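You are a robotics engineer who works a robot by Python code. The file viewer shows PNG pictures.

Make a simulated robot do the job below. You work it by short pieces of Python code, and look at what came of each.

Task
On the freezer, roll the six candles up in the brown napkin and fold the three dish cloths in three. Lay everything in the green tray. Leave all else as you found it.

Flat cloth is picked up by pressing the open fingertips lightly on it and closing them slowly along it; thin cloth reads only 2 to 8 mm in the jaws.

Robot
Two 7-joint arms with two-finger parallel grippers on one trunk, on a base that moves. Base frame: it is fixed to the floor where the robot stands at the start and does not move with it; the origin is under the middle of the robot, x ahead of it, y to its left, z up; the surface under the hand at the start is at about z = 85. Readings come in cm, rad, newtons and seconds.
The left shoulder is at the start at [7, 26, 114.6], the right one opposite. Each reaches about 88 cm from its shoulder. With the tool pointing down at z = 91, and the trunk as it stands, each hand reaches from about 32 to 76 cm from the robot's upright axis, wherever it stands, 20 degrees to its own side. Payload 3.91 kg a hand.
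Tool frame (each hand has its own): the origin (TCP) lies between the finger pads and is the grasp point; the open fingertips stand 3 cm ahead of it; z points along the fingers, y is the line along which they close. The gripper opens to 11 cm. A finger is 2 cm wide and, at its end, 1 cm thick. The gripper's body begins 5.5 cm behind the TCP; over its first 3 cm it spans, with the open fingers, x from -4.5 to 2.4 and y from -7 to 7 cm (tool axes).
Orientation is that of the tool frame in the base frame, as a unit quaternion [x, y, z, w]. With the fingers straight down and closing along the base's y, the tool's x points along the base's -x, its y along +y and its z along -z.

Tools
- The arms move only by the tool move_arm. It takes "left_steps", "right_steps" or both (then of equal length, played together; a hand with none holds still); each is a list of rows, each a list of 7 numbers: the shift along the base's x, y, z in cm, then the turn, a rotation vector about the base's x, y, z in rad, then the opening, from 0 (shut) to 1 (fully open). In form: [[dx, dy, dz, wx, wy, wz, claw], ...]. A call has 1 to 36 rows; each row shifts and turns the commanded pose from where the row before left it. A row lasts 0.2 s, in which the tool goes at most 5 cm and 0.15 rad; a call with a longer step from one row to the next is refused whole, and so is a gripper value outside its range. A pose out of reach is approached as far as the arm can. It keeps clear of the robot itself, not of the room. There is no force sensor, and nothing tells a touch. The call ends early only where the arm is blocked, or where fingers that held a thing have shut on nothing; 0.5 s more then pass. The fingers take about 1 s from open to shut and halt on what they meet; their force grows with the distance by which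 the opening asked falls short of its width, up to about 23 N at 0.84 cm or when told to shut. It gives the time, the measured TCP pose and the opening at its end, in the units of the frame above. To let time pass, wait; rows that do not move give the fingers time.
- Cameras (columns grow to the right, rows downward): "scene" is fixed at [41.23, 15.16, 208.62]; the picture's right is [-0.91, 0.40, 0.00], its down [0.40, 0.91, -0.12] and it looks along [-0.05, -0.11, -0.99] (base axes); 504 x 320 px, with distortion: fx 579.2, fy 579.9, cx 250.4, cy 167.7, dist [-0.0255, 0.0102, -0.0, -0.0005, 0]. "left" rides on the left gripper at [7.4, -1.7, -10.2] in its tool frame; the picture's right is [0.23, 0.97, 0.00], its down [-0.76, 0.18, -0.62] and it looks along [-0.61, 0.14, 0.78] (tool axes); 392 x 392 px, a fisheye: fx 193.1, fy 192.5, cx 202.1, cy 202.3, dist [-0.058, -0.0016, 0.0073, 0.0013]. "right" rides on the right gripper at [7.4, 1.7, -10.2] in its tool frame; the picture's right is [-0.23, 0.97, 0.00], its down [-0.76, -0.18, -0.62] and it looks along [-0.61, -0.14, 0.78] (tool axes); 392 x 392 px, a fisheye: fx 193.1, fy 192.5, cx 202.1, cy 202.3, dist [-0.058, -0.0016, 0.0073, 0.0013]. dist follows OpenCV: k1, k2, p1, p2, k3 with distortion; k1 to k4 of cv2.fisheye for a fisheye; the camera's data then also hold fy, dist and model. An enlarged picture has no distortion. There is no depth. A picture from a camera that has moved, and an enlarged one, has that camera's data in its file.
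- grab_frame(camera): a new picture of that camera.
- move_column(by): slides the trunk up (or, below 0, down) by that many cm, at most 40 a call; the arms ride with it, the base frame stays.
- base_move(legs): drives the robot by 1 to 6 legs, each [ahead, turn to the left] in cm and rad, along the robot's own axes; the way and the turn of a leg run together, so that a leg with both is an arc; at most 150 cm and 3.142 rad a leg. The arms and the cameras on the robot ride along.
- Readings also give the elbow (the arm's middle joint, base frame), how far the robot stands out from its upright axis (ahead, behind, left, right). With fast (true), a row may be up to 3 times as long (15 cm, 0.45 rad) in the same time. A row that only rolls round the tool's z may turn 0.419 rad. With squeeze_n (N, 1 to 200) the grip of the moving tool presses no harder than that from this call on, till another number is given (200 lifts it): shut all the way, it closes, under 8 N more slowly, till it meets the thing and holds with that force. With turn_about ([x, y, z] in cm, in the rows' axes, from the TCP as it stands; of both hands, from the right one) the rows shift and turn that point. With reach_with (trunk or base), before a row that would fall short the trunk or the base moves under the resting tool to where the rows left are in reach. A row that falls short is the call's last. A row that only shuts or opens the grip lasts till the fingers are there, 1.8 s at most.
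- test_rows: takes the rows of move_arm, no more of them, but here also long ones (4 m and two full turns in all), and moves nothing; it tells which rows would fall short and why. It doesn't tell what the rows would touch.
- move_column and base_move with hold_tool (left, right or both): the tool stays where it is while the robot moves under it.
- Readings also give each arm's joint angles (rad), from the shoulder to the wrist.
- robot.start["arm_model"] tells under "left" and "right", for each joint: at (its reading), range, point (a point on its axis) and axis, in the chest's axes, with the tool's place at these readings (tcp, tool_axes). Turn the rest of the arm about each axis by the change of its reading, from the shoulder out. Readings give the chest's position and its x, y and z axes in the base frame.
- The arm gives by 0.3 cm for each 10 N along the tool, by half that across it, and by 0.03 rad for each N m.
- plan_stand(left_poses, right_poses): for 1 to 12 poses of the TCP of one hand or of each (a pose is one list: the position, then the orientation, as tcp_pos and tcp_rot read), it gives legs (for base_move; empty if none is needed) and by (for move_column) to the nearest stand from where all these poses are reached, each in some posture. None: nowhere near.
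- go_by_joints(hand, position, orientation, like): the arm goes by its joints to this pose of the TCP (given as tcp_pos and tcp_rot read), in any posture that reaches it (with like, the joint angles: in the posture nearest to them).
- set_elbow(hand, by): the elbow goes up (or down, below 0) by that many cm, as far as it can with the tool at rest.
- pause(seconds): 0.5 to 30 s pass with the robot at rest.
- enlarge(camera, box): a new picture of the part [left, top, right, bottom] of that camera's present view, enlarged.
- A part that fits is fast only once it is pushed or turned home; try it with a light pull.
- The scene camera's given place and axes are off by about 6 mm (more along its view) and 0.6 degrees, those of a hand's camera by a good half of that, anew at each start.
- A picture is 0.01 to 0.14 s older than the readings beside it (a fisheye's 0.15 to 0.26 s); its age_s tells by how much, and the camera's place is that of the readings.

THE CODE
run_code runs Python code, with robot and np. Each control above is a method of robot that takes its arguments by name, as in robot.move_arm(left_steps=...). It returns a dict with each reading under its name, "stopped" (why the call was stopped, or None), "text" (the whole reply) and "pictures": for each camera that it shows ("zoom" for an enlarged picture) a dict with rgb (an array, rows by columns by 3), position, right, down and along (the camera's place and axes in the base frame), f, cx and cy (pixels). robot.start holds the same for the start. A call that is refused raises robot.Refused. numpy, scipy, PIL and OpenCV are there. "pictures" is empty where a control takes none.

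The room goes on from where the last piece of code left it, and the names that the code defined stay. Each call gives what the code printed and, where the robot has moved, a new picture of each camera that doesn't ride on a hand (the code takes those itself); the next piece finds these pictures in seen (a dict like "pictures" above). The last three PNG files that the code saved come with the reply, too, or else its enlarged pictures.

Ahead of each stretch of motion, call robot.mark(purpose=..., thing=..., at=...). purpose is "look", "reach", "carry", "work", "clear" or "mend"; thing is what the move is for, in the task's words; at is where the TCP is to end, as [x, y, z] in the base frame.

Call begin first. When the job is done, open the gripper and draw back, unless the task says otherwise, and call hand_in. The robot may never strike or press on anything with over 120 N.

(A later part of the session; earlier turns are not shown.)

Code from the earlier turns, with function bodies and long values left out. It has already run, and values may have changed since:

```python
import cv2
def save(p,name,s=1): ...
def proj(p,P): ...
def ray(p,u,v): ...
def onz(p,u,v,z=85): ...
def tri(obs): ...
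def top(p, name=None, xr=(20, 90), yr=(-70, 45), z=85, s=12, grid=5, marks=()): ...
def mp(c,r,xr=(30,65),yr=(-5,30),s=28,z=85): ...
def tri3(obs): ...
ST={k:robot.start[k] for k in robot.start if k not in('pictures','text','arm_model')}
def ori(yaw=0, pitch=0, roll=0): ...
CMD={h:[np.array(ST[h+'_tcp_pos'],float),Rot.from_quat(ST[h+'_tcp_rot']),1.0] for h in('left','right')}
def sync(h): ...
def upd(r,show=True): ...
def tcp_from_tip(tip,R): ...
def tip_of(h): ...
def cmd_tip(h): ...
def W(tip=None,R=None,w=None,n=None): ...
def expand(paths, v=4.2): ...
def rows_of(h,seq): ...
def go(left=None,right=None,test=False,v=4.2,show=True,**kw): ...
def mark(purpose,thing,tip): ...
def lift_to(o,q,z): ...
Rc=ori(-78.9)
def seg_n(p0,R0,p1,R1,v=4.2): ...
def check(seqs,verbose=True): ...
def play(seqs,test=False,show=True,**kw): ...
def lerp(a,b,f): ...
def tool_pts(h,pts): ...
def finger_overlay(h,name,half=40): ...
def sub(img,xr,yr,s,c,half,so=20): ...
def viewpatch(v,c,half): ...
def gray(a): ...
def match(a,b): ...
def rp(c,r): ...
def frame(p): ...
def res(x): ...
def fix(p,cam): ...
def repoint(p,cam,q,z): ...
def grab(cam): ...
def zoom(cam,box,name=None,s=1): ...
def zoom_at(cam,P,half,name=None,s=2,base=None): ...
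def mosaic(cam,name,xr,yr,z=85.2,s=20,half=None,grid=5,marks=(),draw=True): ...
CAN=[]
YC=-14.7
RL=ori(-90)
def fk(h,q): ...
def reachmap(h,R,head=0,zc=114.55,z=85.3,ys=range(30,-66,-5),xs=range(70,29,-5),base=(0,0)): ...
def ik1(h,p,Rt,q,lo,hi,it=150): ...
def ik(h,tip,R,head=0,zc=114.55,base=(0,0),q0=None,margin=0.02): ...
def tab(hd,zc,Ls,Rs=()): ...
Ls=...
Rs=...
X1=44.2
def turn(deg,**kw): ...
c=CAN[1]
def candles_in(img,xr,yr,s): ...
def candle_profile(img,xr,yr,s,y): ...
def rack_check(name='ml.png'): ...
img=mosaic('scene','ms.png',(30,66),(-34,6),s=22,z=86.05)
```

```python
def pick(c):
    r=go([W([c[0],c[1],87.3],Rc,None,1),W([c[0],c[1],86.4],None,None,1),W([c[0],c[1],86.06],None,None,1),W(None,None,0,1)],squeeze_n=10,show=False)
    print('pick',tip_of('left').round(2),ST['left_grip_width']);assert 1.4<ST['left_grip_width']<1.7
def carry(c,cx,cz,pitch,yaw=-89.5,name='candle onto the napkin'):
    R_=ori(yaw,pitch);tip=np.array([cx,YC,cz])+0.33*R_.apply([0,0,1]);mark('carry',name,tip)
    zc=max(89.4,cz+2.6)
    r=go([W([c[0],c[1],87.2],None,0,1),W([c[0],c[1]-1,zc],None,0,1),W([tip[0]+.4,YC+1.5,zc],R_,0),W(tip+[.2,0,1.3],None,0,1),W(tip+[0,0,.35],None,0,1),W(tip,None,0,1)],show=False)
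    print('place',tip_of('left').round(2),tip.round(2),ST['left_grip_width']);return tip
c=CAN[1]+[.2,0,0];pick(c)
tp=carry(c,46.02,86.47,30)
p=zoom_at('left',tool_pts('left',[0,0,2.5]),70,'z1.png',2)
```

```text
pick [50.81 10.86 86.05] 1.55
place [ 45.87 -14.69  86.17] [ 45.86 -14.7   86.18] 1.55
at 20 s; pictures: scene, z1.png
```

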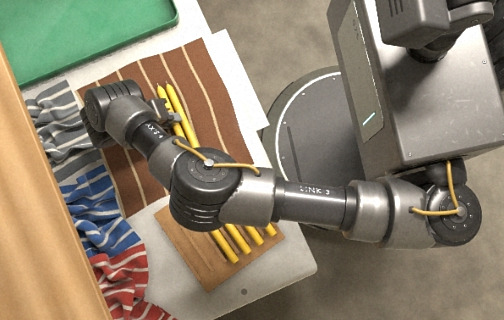

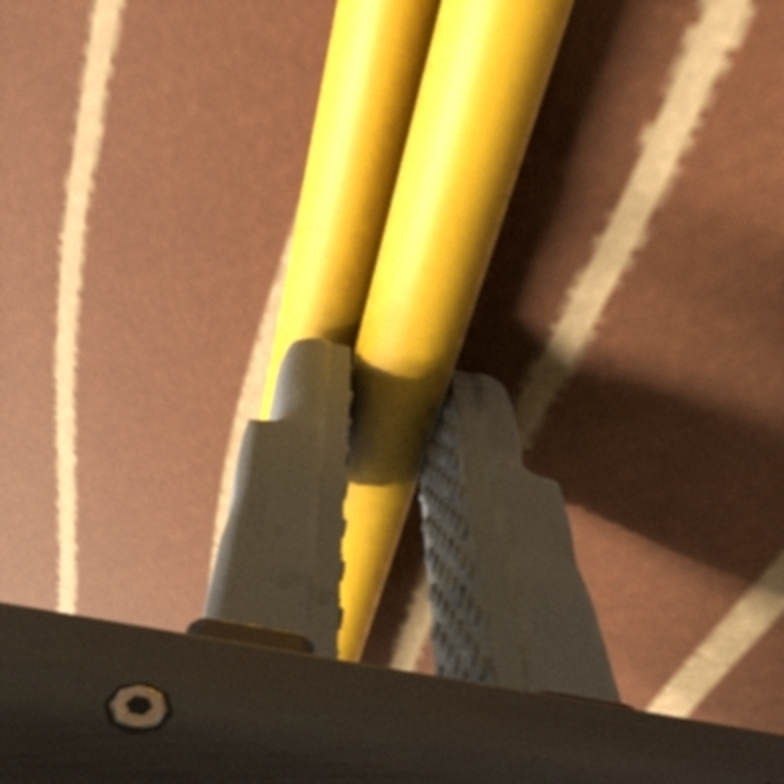

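```python
def release_to(c,label):
    t0=cmd_tip('left');zt=CMD['left'][1].apply([0,0,1]);mark('clear','candle on the napkin',t0-1.6*zt)
    go([W(None,None,2.15,1),W(t0-1.6*zt,None,None,1)],show=False)
    mark('reach',label,[c[0],c[1],86.05]);zc=max(89.8,t0[2]+3)
    go([W([t0[0]+1.2,YC+2.5,zc],None,None,1),W([c[0],c[1],89.3],Rc,2.15)])
def pile(name='ms.png'):
    img=mosaic('scene',name,(38,56),(-28,-2),s=36,z=86.05)
release_to(CAN[2]+[.2,0,0],'third candle');rack_check();pile()
```

```text
t 23.0 stop: None
  left [47.67, 10.29, 92.34] cmd [47.63 10.21 92.3 ] dang 0.006 w 2.16 elb [46.7, 32.1, 128.6] q [ 2.03  0.48 -2.09  2.15 -1.1   0.18  2.01]
  right [35.76, -52.63, 102.1] cmd [ 35.72 -52.75 102.03] dang 0.003 w 11.02 elb [12.6, -59.4, 130.8] q [ 2.4   0.95 -2.33  1.9  -1.39  0.41  0.82]
15.5 [(np.float64(46.56), np.float64(1.68)), (np.float64(43.24), np.float64(1.68)), (np.float64(39.92), np.float64(1.68)), (np.float64(36.66), np.float64(1.72))]
13.5 [(np.float64(46.96), np.float64(1.68)), (np.float64(43.64), np.float64(1.68)), (np.float64(40.32), np.float64(1.6)), (np.float64(37.04), np.float64(1.68))]
expected at 15.5 [np.float64(52.9), np.float64(49.63), np.float64(46.39), np.float64(43.12), np.float64(39.88), np.float64(36.62)]
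at 23 s; pictures: scene, ml.png, ms.png
```

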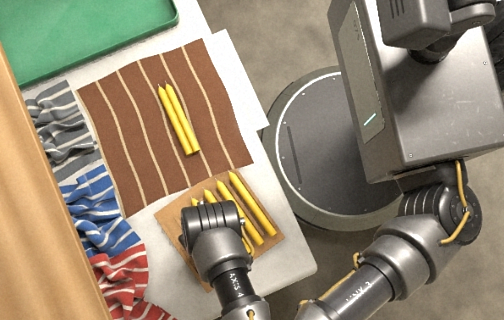

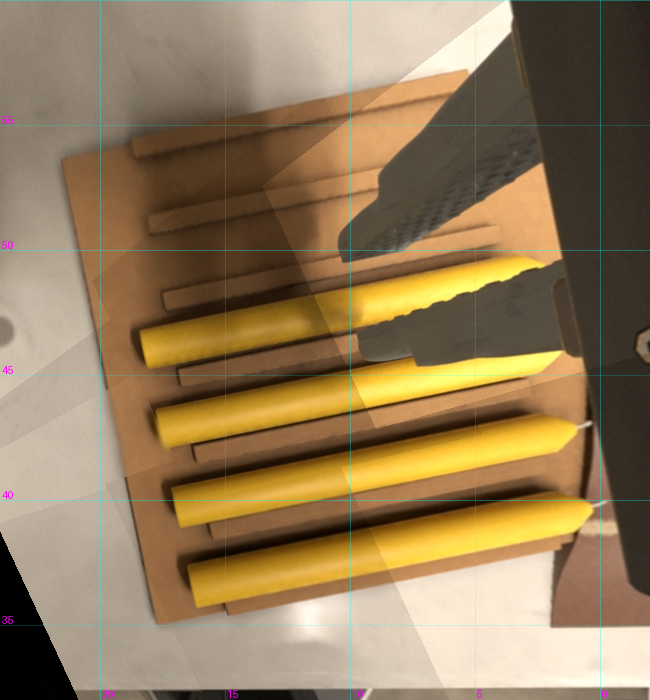

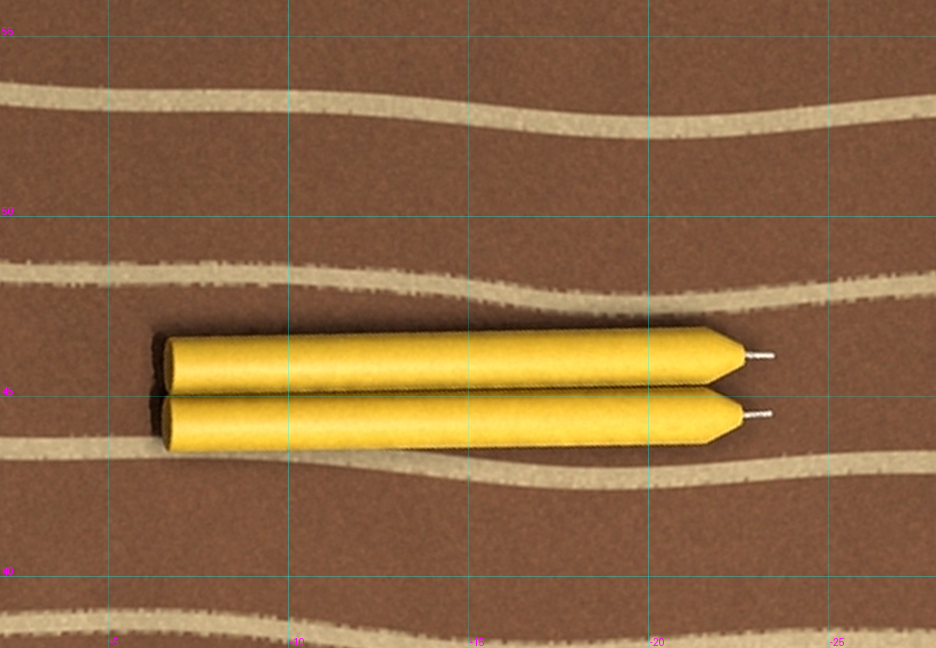

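```python
c=CAN[2]+[.2,0,0];pick(c)
tp=carry(c,47.66,86.47,30)
release_to(CAN[3]+[.2,0,0],'fourth candle');rack_check(None);pile()
```

```text
pick [47.67 10.27 86.04] 1.55
place [ 47.54 -14.7   86.21] [ 47.5  -14.7   86.18] 1.55
t 31.0 stop: None
  left [44.53, 9.57, 92.31] cmd [44.48  9.58 92.3 ] dang 0.004 w 2.16 elb [47.0, 31.5, 128.1] q [ 2.    0.47 -2.02  2.26 -1.13  0.14  2.14]
  right [35.78, -52.76, 101.99] cmd [ 35.72 -52.75 102.03] dang 0.002 w 11.02 elb [12.6, -59.4, 130.8] q [ 2.4   0.95 -2.33  1.9  -1.39  0.41  0.82]
15.5 [(np.float64(43.26), np.float64(1.64)), (np.float64(39.96), np.float64(1.68)), (np.float64(36.66), np.float64(1.64))]
13.5 [(np.float64(43.66), np.float64(1.72)), (np.float64(40.34), np.float64(1.64)), (np.float64(37.04), np.float64(1.68))]
expected at 15.5 [np.float64(52.9), np.float64(49.63), np.float64(46.39), np.float64(43.12), np.float64(39.88), np.float64(36.62)]
at 31 s; pictures: scene, ms.png
```

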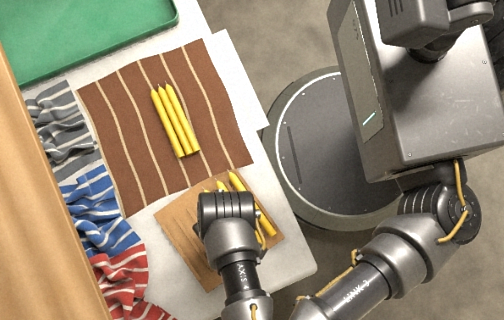

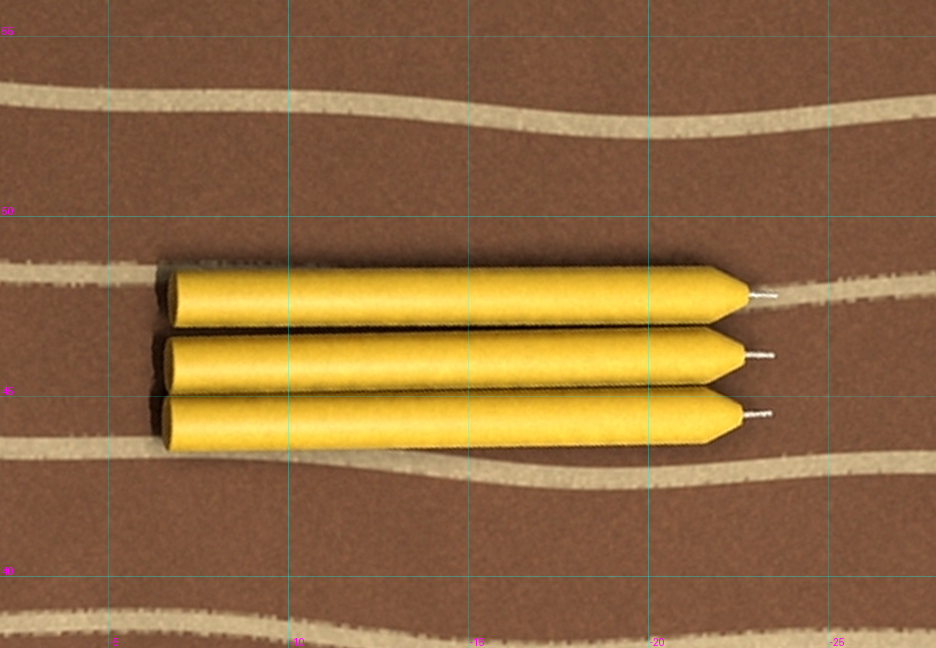

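```python
c=CAN[3]+[.2,0,0];pick(c)
tp=carry(c,45.14,87.45,0,yaw=-89.0)
p=zoom_at('left',tool_pts('left',[0,0,2.5]),70,'z1.png',2)
release_to(CAN[4]+[.15,0,0],'fifth candle');rack_check(None);pile()
```

```text
pick [44.49  9.62 86.05] 1.55
place [ 45.21 -14.69  87.16] [ 45.14 -14.7   87.12] 1.55
t 38.5 stop: None
  left [41.34, 8.98, 92.28] cmd [41.32  8.95 92.3 ] dang 0.003 w 2.16 elb [47.2, 29.9, 128.3] q [ 2.    0.43 -1.99  2.36 -1.13  0.12  2.28]
  right [35.75, -52.7, 102.04] cmd [ 35.72 -52.75 102.03] dang 0.002 w 11.02 elb [12.6, -59.4, 130.8] q [ 2.4   0.95 -2.33  1.9  -1.39  0.41  0.82]
15.5 [(np.float64(40.0), np.float64(1.68)), (np.float64(36.7), np.float64(1.64))]
13.5 [(np.float64(40.42), np.float64(1.72)), (np.float64(37.12), np.float64(1.68))]
expected at 15.5 [np.float64(52.9), np.float64(49.63), np.float64(46.39), np.float64(43.12), np.float64(39.88), np.float64(36.62)]
at 39 s; pictures: scene, z1.png, ms.png
```

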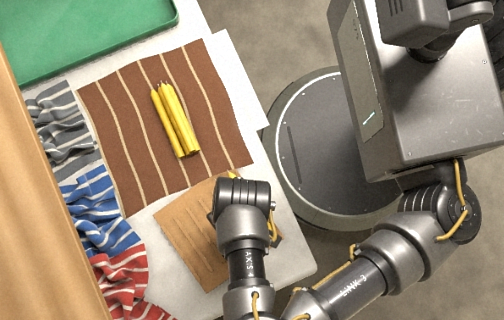

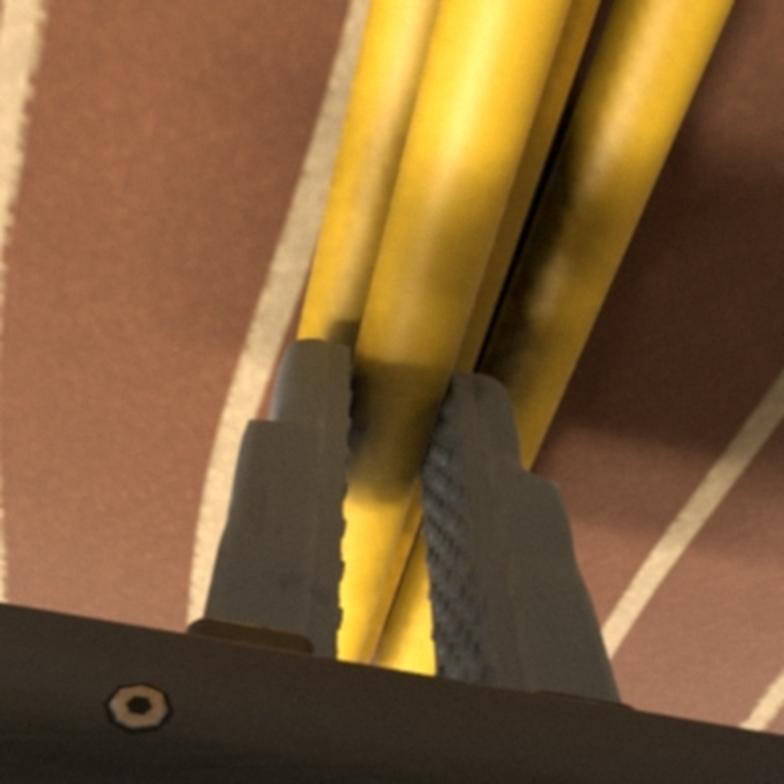

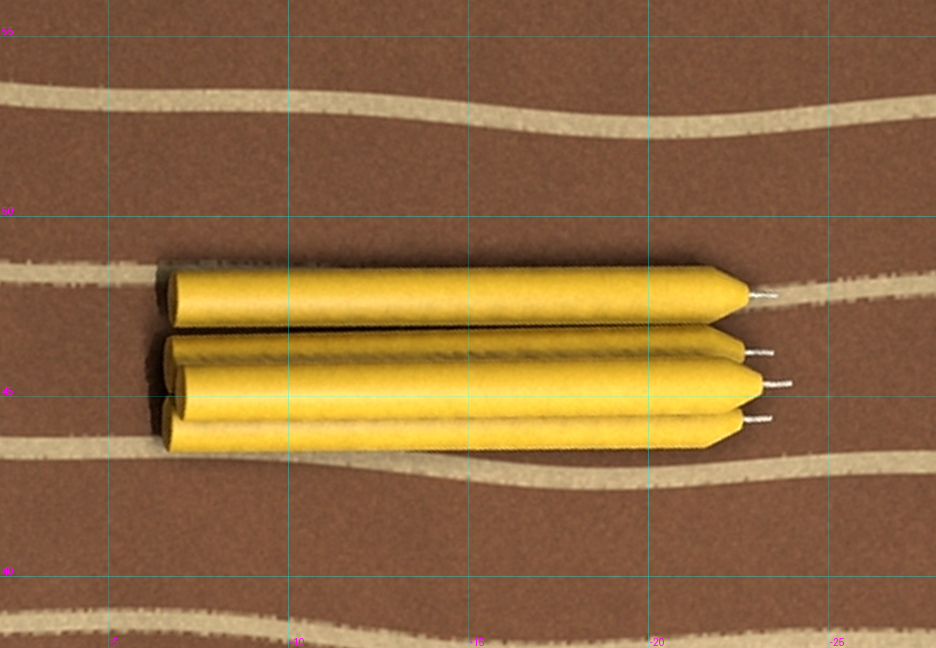

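```python
c=CAN[4]+[.17,0,0];pick(c)
tp=carry(c,46.85,87.78,27,yaw=-89.4)
p=zoom_at('left',tool_pts('left',[0,0,2.5]),70,'z1.png',2)
release_to(CAN[5]+[.15,0,0],'sixth candle');rack_check(None);pile()
```

```text
pick [41.4   8.95 86.05] 1.55
place [ 46.69 -14.7   87.46] [ 46.7  -14.7   87.49] 1.55
t 46.5 stop: None
  left [38.21, 8.37, 92.34] cmd [38.19  8.31 92.3 ] dang 0.004 w 2.16 elb [47.6, 28.1, 128.1] q [ 1.98  0.38 -1.93  2.45 -1.15  0.09  2.43]
  right [35.73, -52.68, 102.06] cmd [ 35.72 -52.75 102.03] dang 0.000 w 11.02 elb [12.6, -59.3, 130.8] q [ 2.4   0.95 -2.33  1.9  -1.39  0.41  0.82]
15.5 [(np.float64(36.64), np.float64(1.68))]
13.5 [(np.float64(37.02), np.float64(1.72))]
expected at 15.5 [np.float64(52.9), np.float64(49.63), np.float64(46.39), np.float64(43.12), np.float64(39.88), np.float64(36.62)]
at 47 s; pictures: scene, z1.png, ms.png
```

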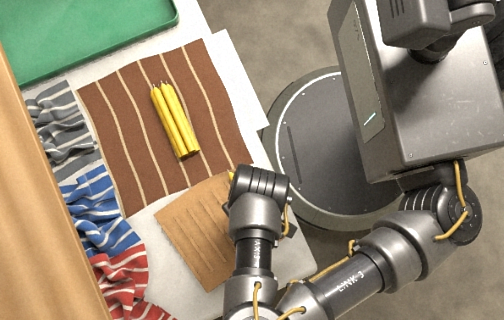

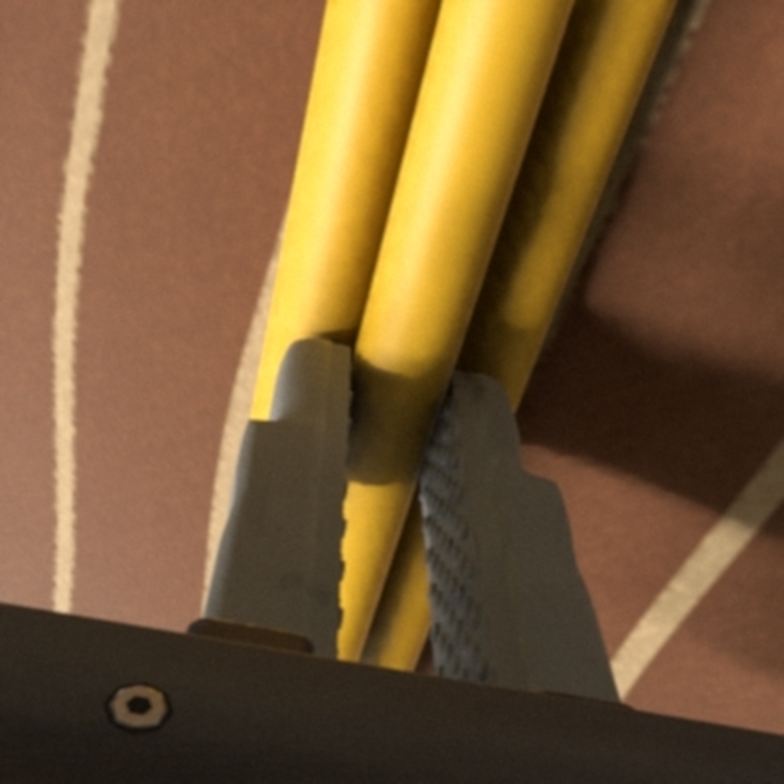

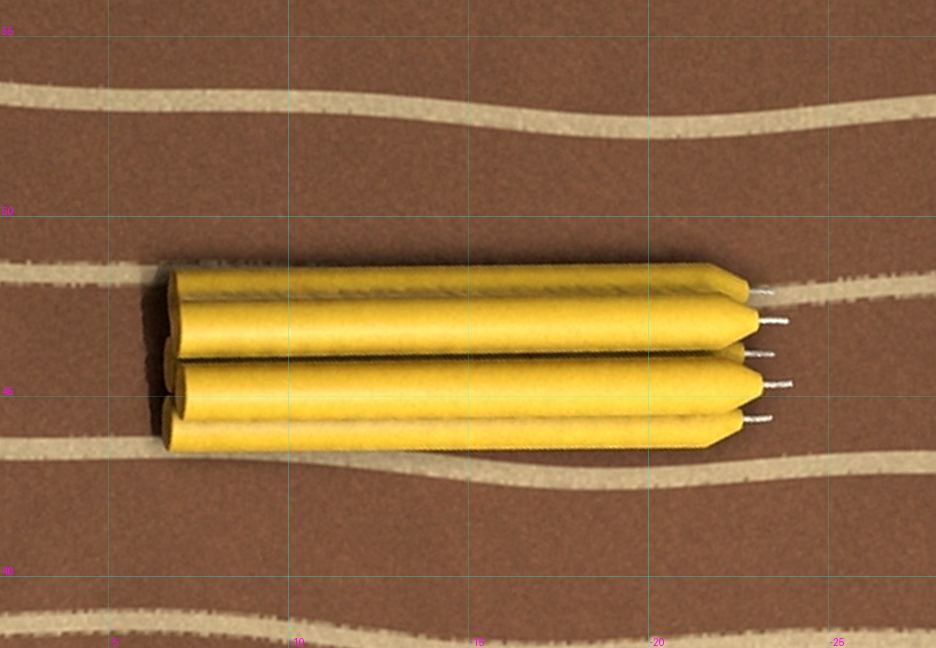

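```python
c=CAN[5]+[.05,0,0];pick(c)
tp=carry(c,45.99,88.78,0,yaw=-89.3)
p=zoom_at('left',tool_pts('left',[0,0,2.5]),70,'z1.png',2)
mark('clear','candle on the napkin',tp+[0,0,2])
go([W(None,None,2.15,1),W(tp+[0,0,1.8],None,None,1)])
p=zoom_at('left',tool_pts('left',[0,0,2.5]),90,'z2.png',2)
```

```text
pick [38.12  8.34 86.04] 1.55
place [ 46.03 -14.77  88.38] [ 45.99 -14.7   88.45] 1.55
t 53.7 stop: None
  left [46.06, -14.62, 93.23] cmd [ 45.99 -14.7   93.25] dang 0.002 w 2.16 elb [44.5, 8.4, 127.3] q [ 1.95 -0.15 -1.95  1.55 -1.14  0.39  1.94]
  right [35.77, -52.71, 102.03] cmd [ 35.72 -52.75 102.03] dang 0.002 w 11.02 elb [12.6, -59.4, 130.8] q [ 2.4   0.95 -2.33  1.9  -1.39  0.41  0.82]
at 54 s; pictures: scene, z1.png, z2.png
```

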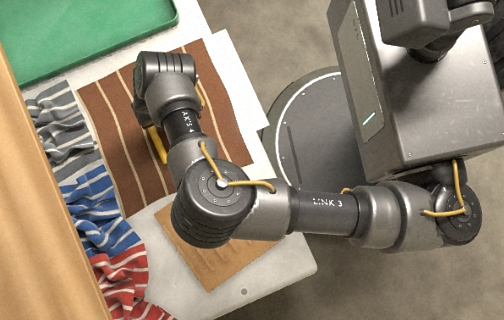

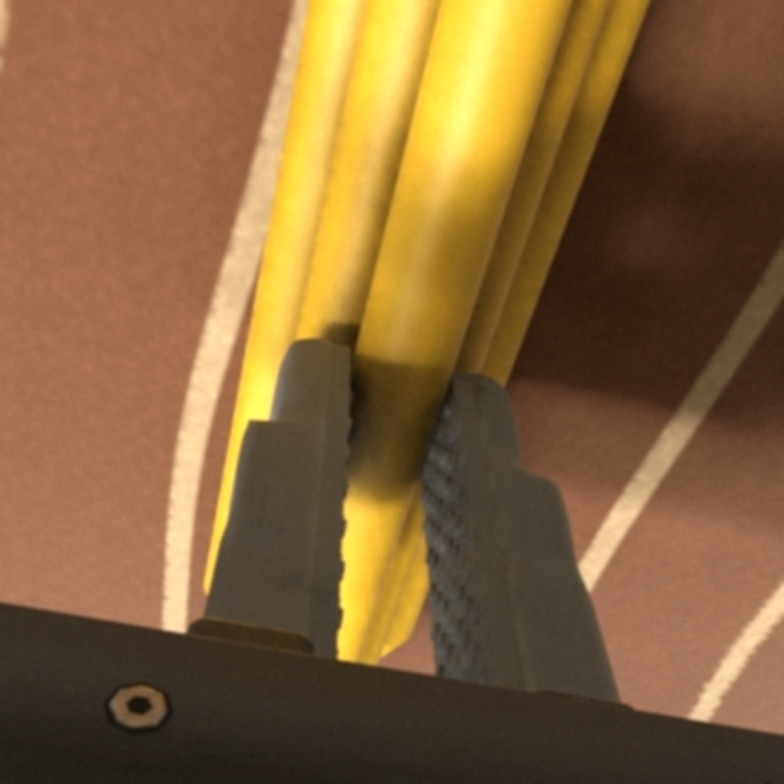

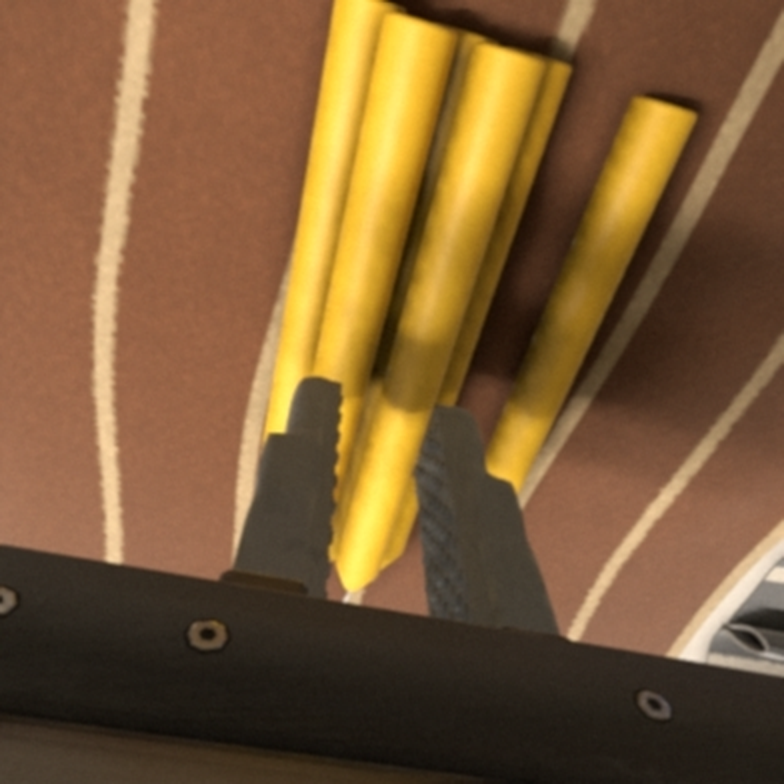

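```python
mosaic('left','ml.png',(38,58),(-26,-2),s=36,z=86.05);
mosaic('scene','ms.png',(38,58),(-26,-2),s=36,z=86.05);
```

```text
at 54 s; pictures: ml.png, ms.png
```

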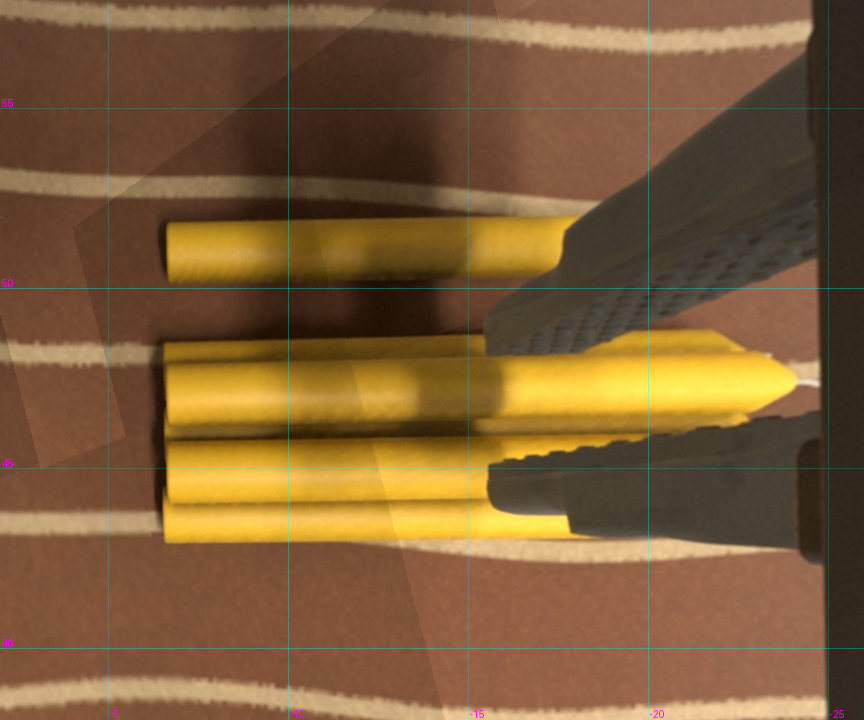

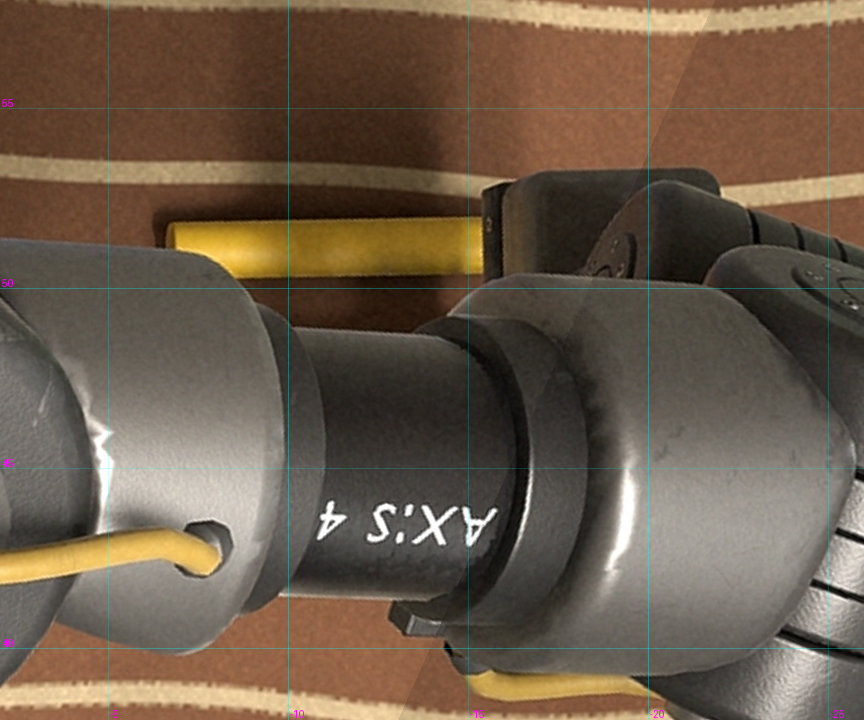

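```python
mark('mend','candles on the napkin',[46.3,YC,85.6])
Rg=ori(-89.3)
go([W([46.8,YC,90.4],Rg,7,2),W([47.5,YC,89.2],None,9.8,2),W([47.5,YC,87.0],None,9.8,2),W([47.5,YC,85.62],None,9.8,2)],show=False)
p=zoom_at('left',tool_pts('left',[0,0,2.5]),95,'z1.png',2)
go([W([46.35,YC,85.62],None,6.3,7),W(None,None,6.3,1)],squeeze_n=5)
p=zoom_at('left',tool_pts('left',[0,0,2.5]),95,'z2.png',2)
```

```text
t 58.5 stop: None
  left [46.41, -14.73, 88.63] cmd [ 46.35 -14.7   88.62] dang 0.005 w 7.09 elb [45.3, 7.7, 123.9] q [ 1.86 -0.17 -1.99  1.52 -1.12  0.31  1.92]
  right [35.76, -52.7, 102.04] cmd [ 35.72 -52.75 102.03] dang 0.002 w 11.02 elb [12.6, -59.4, 130.8] q [ 2.4   0.95 -2.33  1.9  -1.39  0.41  0.82]
at 59 s; pictures: scene, z1.png, z2.png
```

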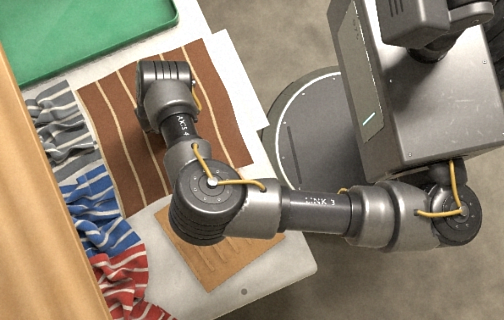

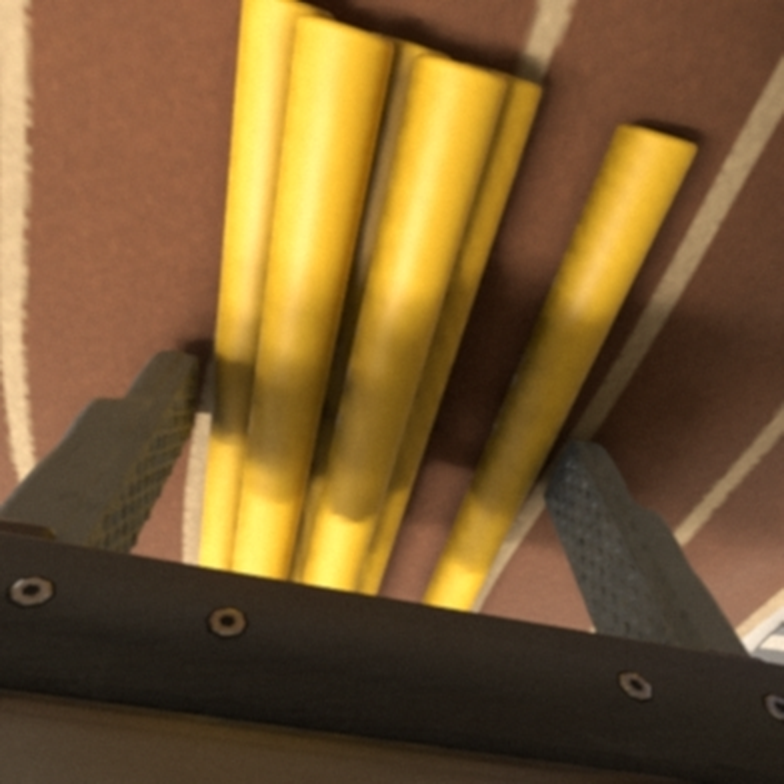

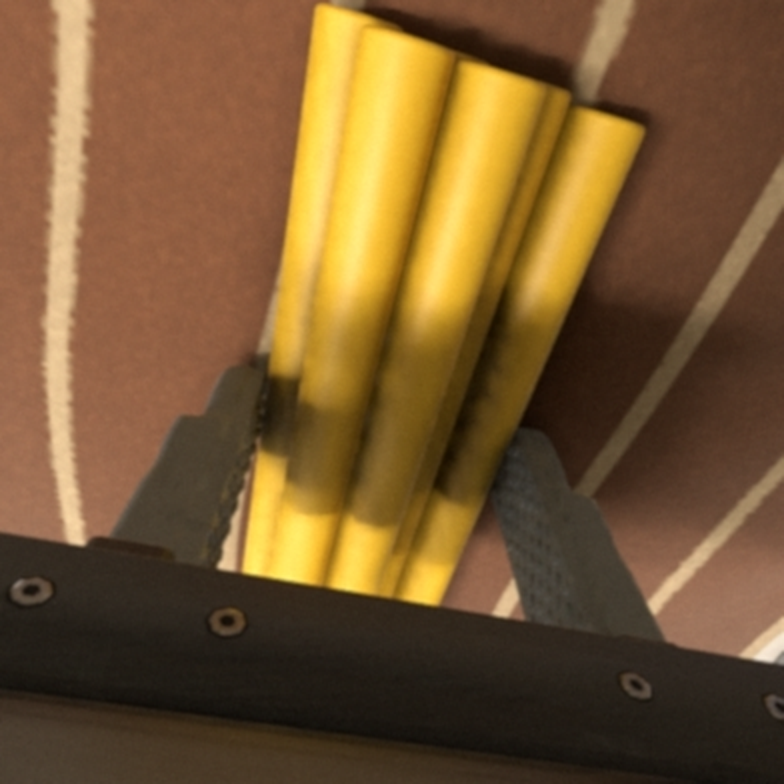

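```python
go([W(None,None,5.9,1),W(None,None,5.9,1)],squeeze_n=9)
p=zoom_at('left',tool_pts('left',[0,0,2.5]),105,'z2.png',2)
```

```text
t 64.4 stop: None
  left [46.42, -14.71, 88.62] cmd [ 46.35 -14.7   88.62] dang 0.005 w 6.34 elb [45.4, 7.7, 123.8] q [ 1.86 -0.16 -1.99  1.52 -1.12  0.31  1.92]
  right [35.75, -52.71, 102.04] cmd [ 35.72 -52.75 102.03] dang 0.002 w 11.02 elb [12.6, -59.4, 130.8] q [ 2.4   0.95 -2.33  1.9  -1.39  0.41  0.82]
at 64 s; pictures: scene, z2.png
```

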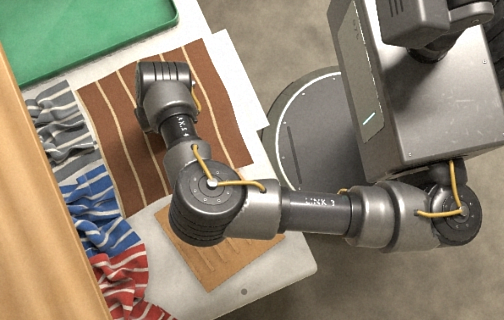

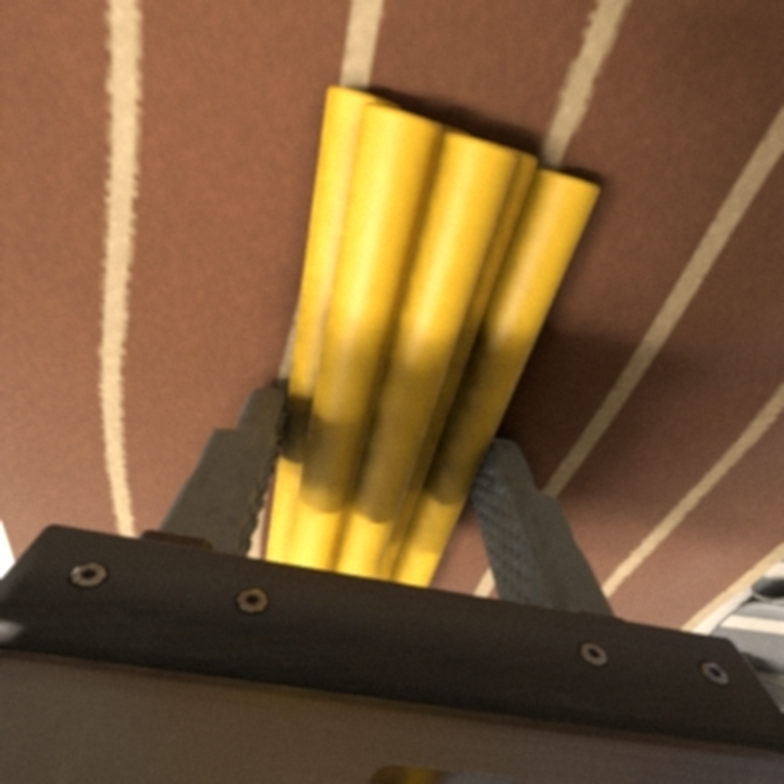

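```python
RR=ori(-270);RL=ori(-90)
mark('clear','candles on the napkin',[46.35,YC,90])
go([W(None,None,7.2,1),W([46.35,YC,87.2],None,7.4,1),W([46.2,YC+.5,89.6],None,7.4,1)],squeeze_n=200,show=False)
pL=np.array([34.05+.6+1.6,-3.6,85.0]);pR=np.array([33.4+.6+1.6,-26.3,85.0])
mark('reach','near edge of the napkin',pL)
go([W(pL+[2,-2,5],RL,3.2),W(pL+[0,0,2],None,None,1)],[W(pR+[0,-3,7],RR,3.2),W(pR+[0,0,2],None,None,1)])
mosaic('left','ml.png',(29,53),(-22,4),s=30);mosaic('right','mr.png',(29,53),(-34,-8),s=30);mosaic('scene','ms.png',(29,66),(-34,4),s=22);
```

```text
t 68.4 stop: None
  left [36.29, -3.57, 90.07] cmd [36.25 -3.6  90.  ] dang 0.003 w 3.24 elb [47.3, 15.0, 126.2] q [ 1.91  0.04 -1.89  2.19 -1.13  0.11  2.33]
  right [35.61, -26.18, 90.05] cmd [ 35.6 -26.3  90. ] dang 0.004 w 3.24 elb [31.2, -46.4, 127.8] q [ 1.99  0.42 -2.1   2.28 -1.06  0.08  1.57]
at 68 s; pictures: scene, ml.png, mr.png, ms.png
```

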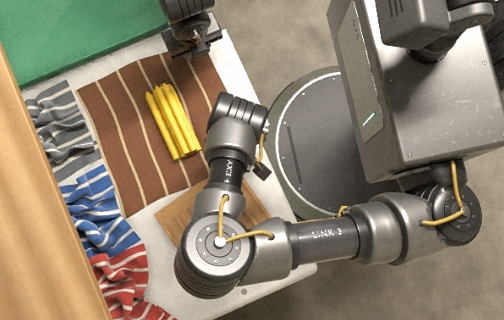

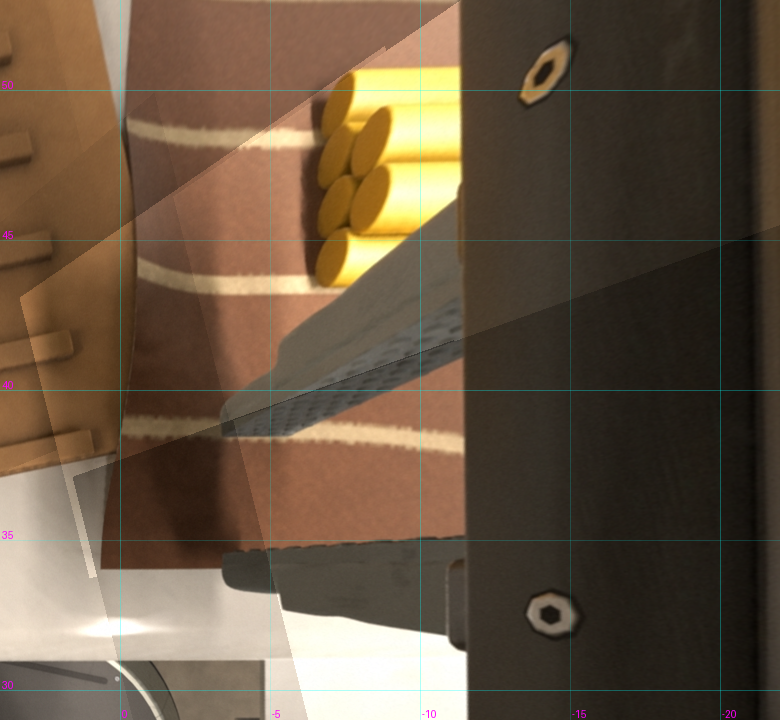

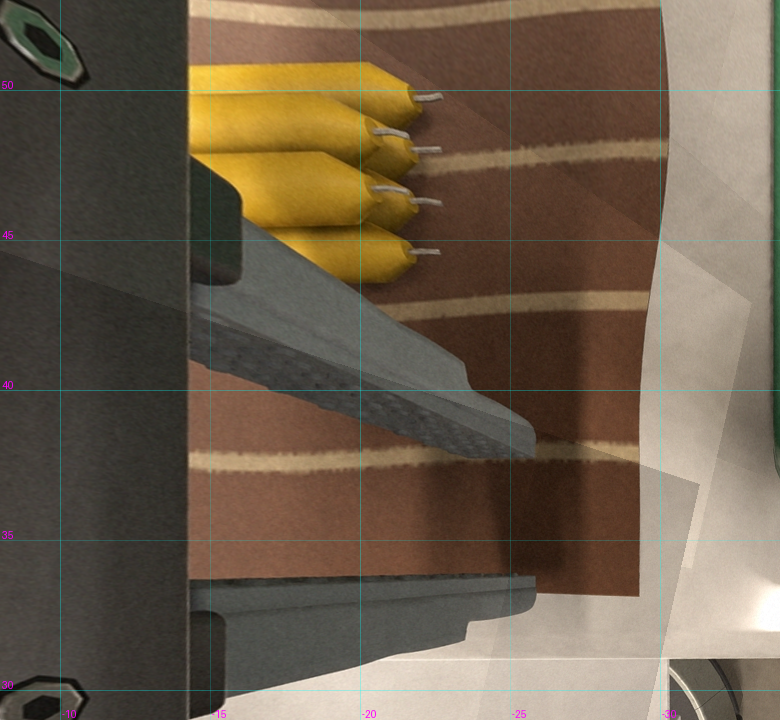

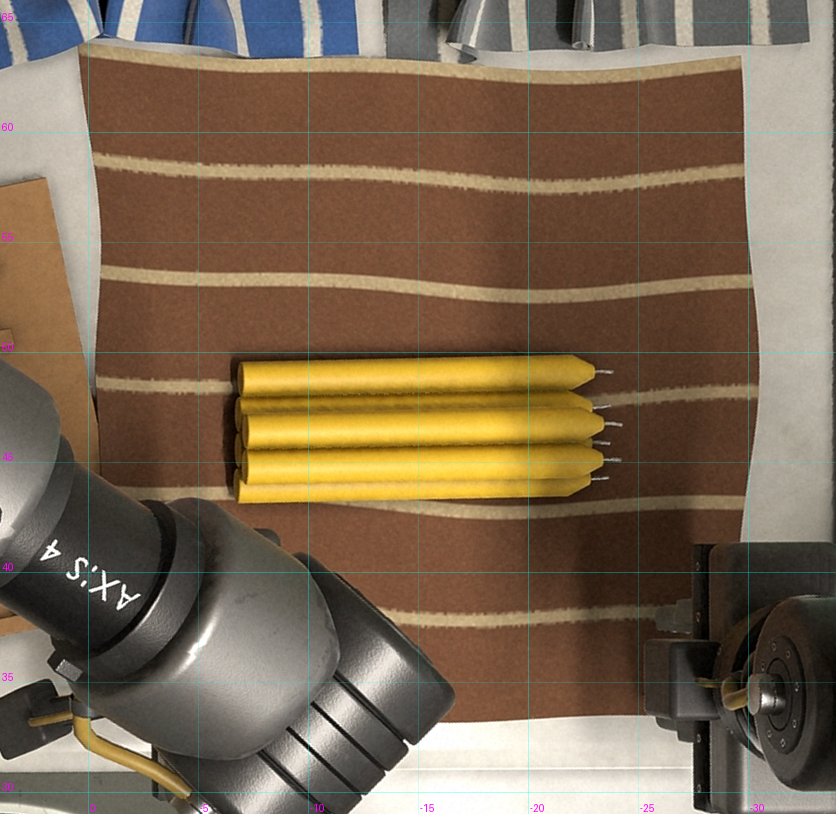

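```python
pR[0]-=0.08
go([W([pL[0],pL[1],85.6],None,None,1),W([pL[0],pL[1],84.98],None,None,1)],[W([pR[0],pR[1],85.6],None,None,1),W([pR[0],pR[1],84.98],None,None,1)])
def fz(half=60,s=2):
    a=zoom_at('left',tool_pts('left',[0,0,2.5]),half);b=zoom_at('right',tool_pts('right',[0,0,2.5]),half)
    save(np.hstack([a['rgb'],b['rgb']]),'f.png',s);return a,b
fz();
```

```text
t 69.2 stop: None
  left [36.36, -3.68, 88.25] cmd [36.25 -3.6  87.98] dang 0.003 w 3.24 elb [47.7, 14.5, 124.6] q [ 1.87  0.03 -1.92  2.18 -1.13  0.06  2.32]
  right [35.56, -26.2, 88.13] cmd [ 35.52 -26.3   87.98] dang 0.004 w 3.24 elb [31.9, -46.3, 126.1] q [ 1.94  0.41 -2.12  2.27 -1.06  0.03  1.56]
at 70 s; pictures: scene, f.png
```

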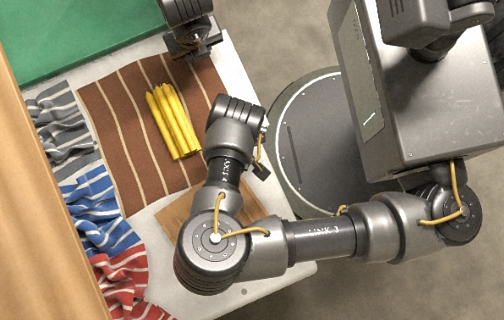

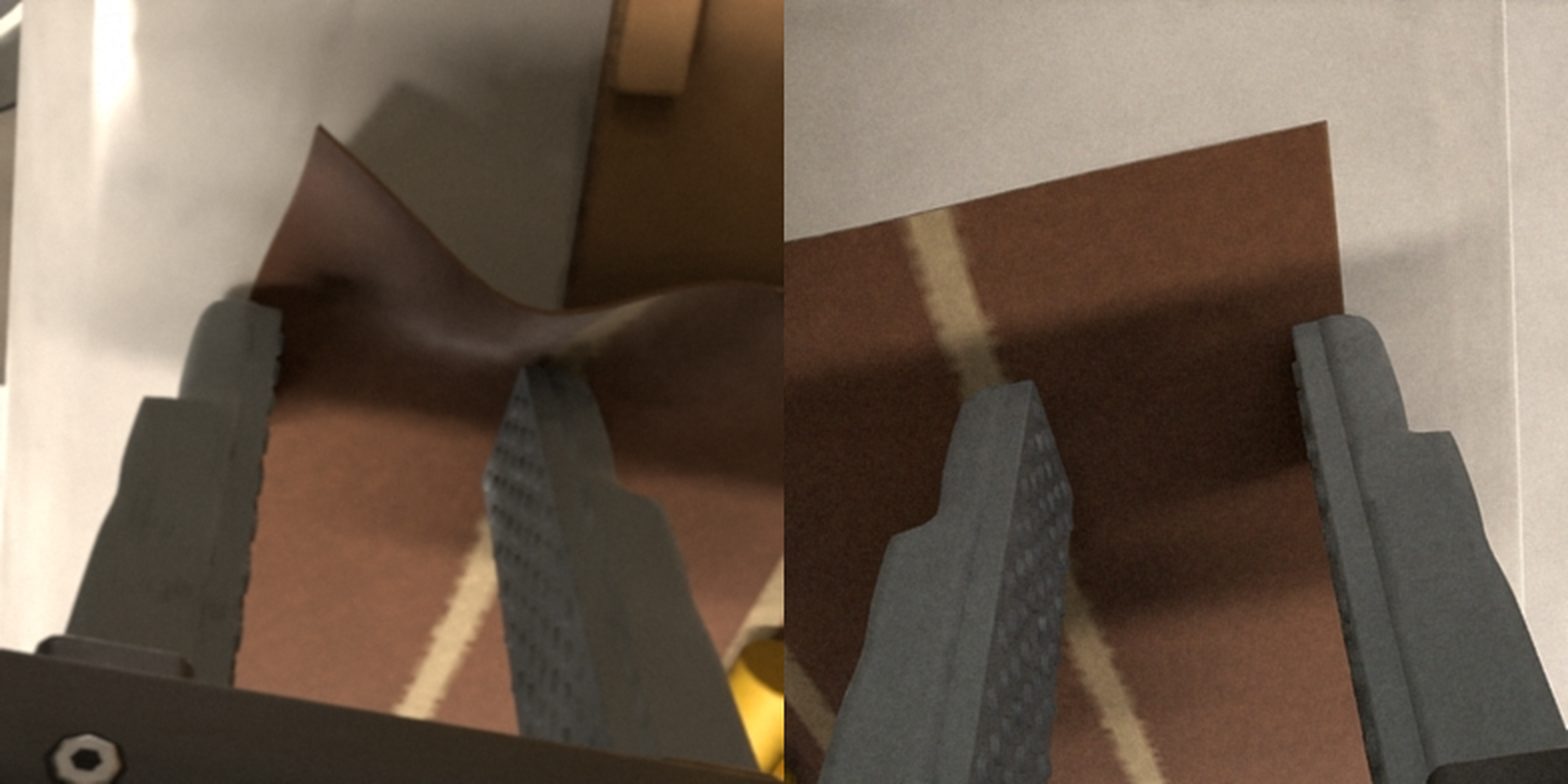

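```python
mark('work','near edge of the napkin',pL+[1.4,0,0])
go([W([pL[0]+1.4,pL[1],85.03],None,0,6),W(None,None,0,1)],[W([pR[0]+1.4,pR[1],84.95],None,0,6),W(None,None,0,1)])
fz(70);
```

```text
t 71.4 stop: None
  left [37.67, -3.61, 88.17] cmd [37.65 -3.6  88.03] dang 0.004 w 0.0 elb [47.9, 15.3, 124.5] q [ 1.86  0.05 -1.92  2.14 -1.13  0.07  2.26]
  right [36.88, -26.24, 88.13] cmd [ 36.92 -26.3   87.95] dang 0.003 w 0.18 elb [32.0, -46.3, 125.99] q [ 1.94  0.41 -2.11  2.22 -1.06  0.05  1.52]
at 71 s; pictures: scene, f.png
```

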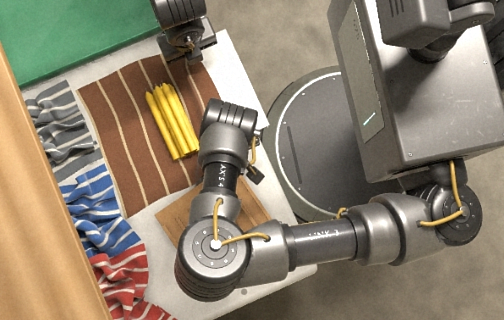

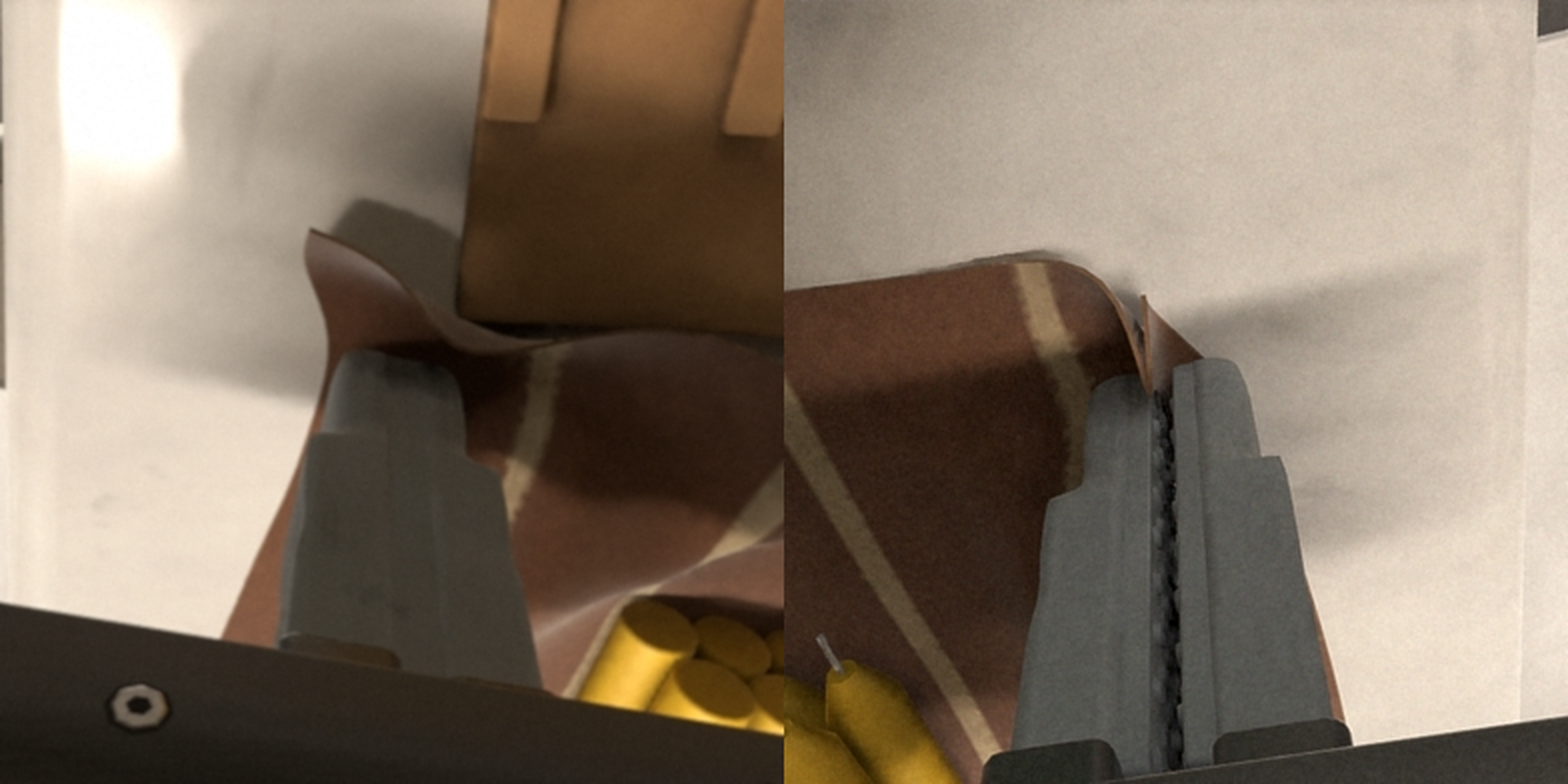

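```python
mark('mend','near edge of the napkin',[36,-5.5,87])
go([W([37.6,-3.6,86.6],None,0,1),W([36.6,-5,87.6],None,3.6,2)])
mosaic('left','ml.png',(29,53),(-22,4),s=30);mosaic('scene','ms.png',(29,66),(-34,4),s=22);fz(90);
```

```text
t 72.4 stop: None
  left [36.68, -4.96, 90.68] cmd [36.6 -5.  90.6] dang 0.004 w 3.6 elb [46.9, 14.2, 126.7] q [ 1.92  0.02 -1.88  2.15 -1.13  0.13  2.31]
  right [36.9, -26.24, 88.13] cmd [ 36.92 -26.3   87.95] dang 0.003 w 0.18 elb [32.0, -46.3, 125.99] q [ 1.94  0.41 -2.11  2.22 -1.06  0.05  1.52]
at 72 s; pictures: scene, ml.png, ms.png, f.png
```

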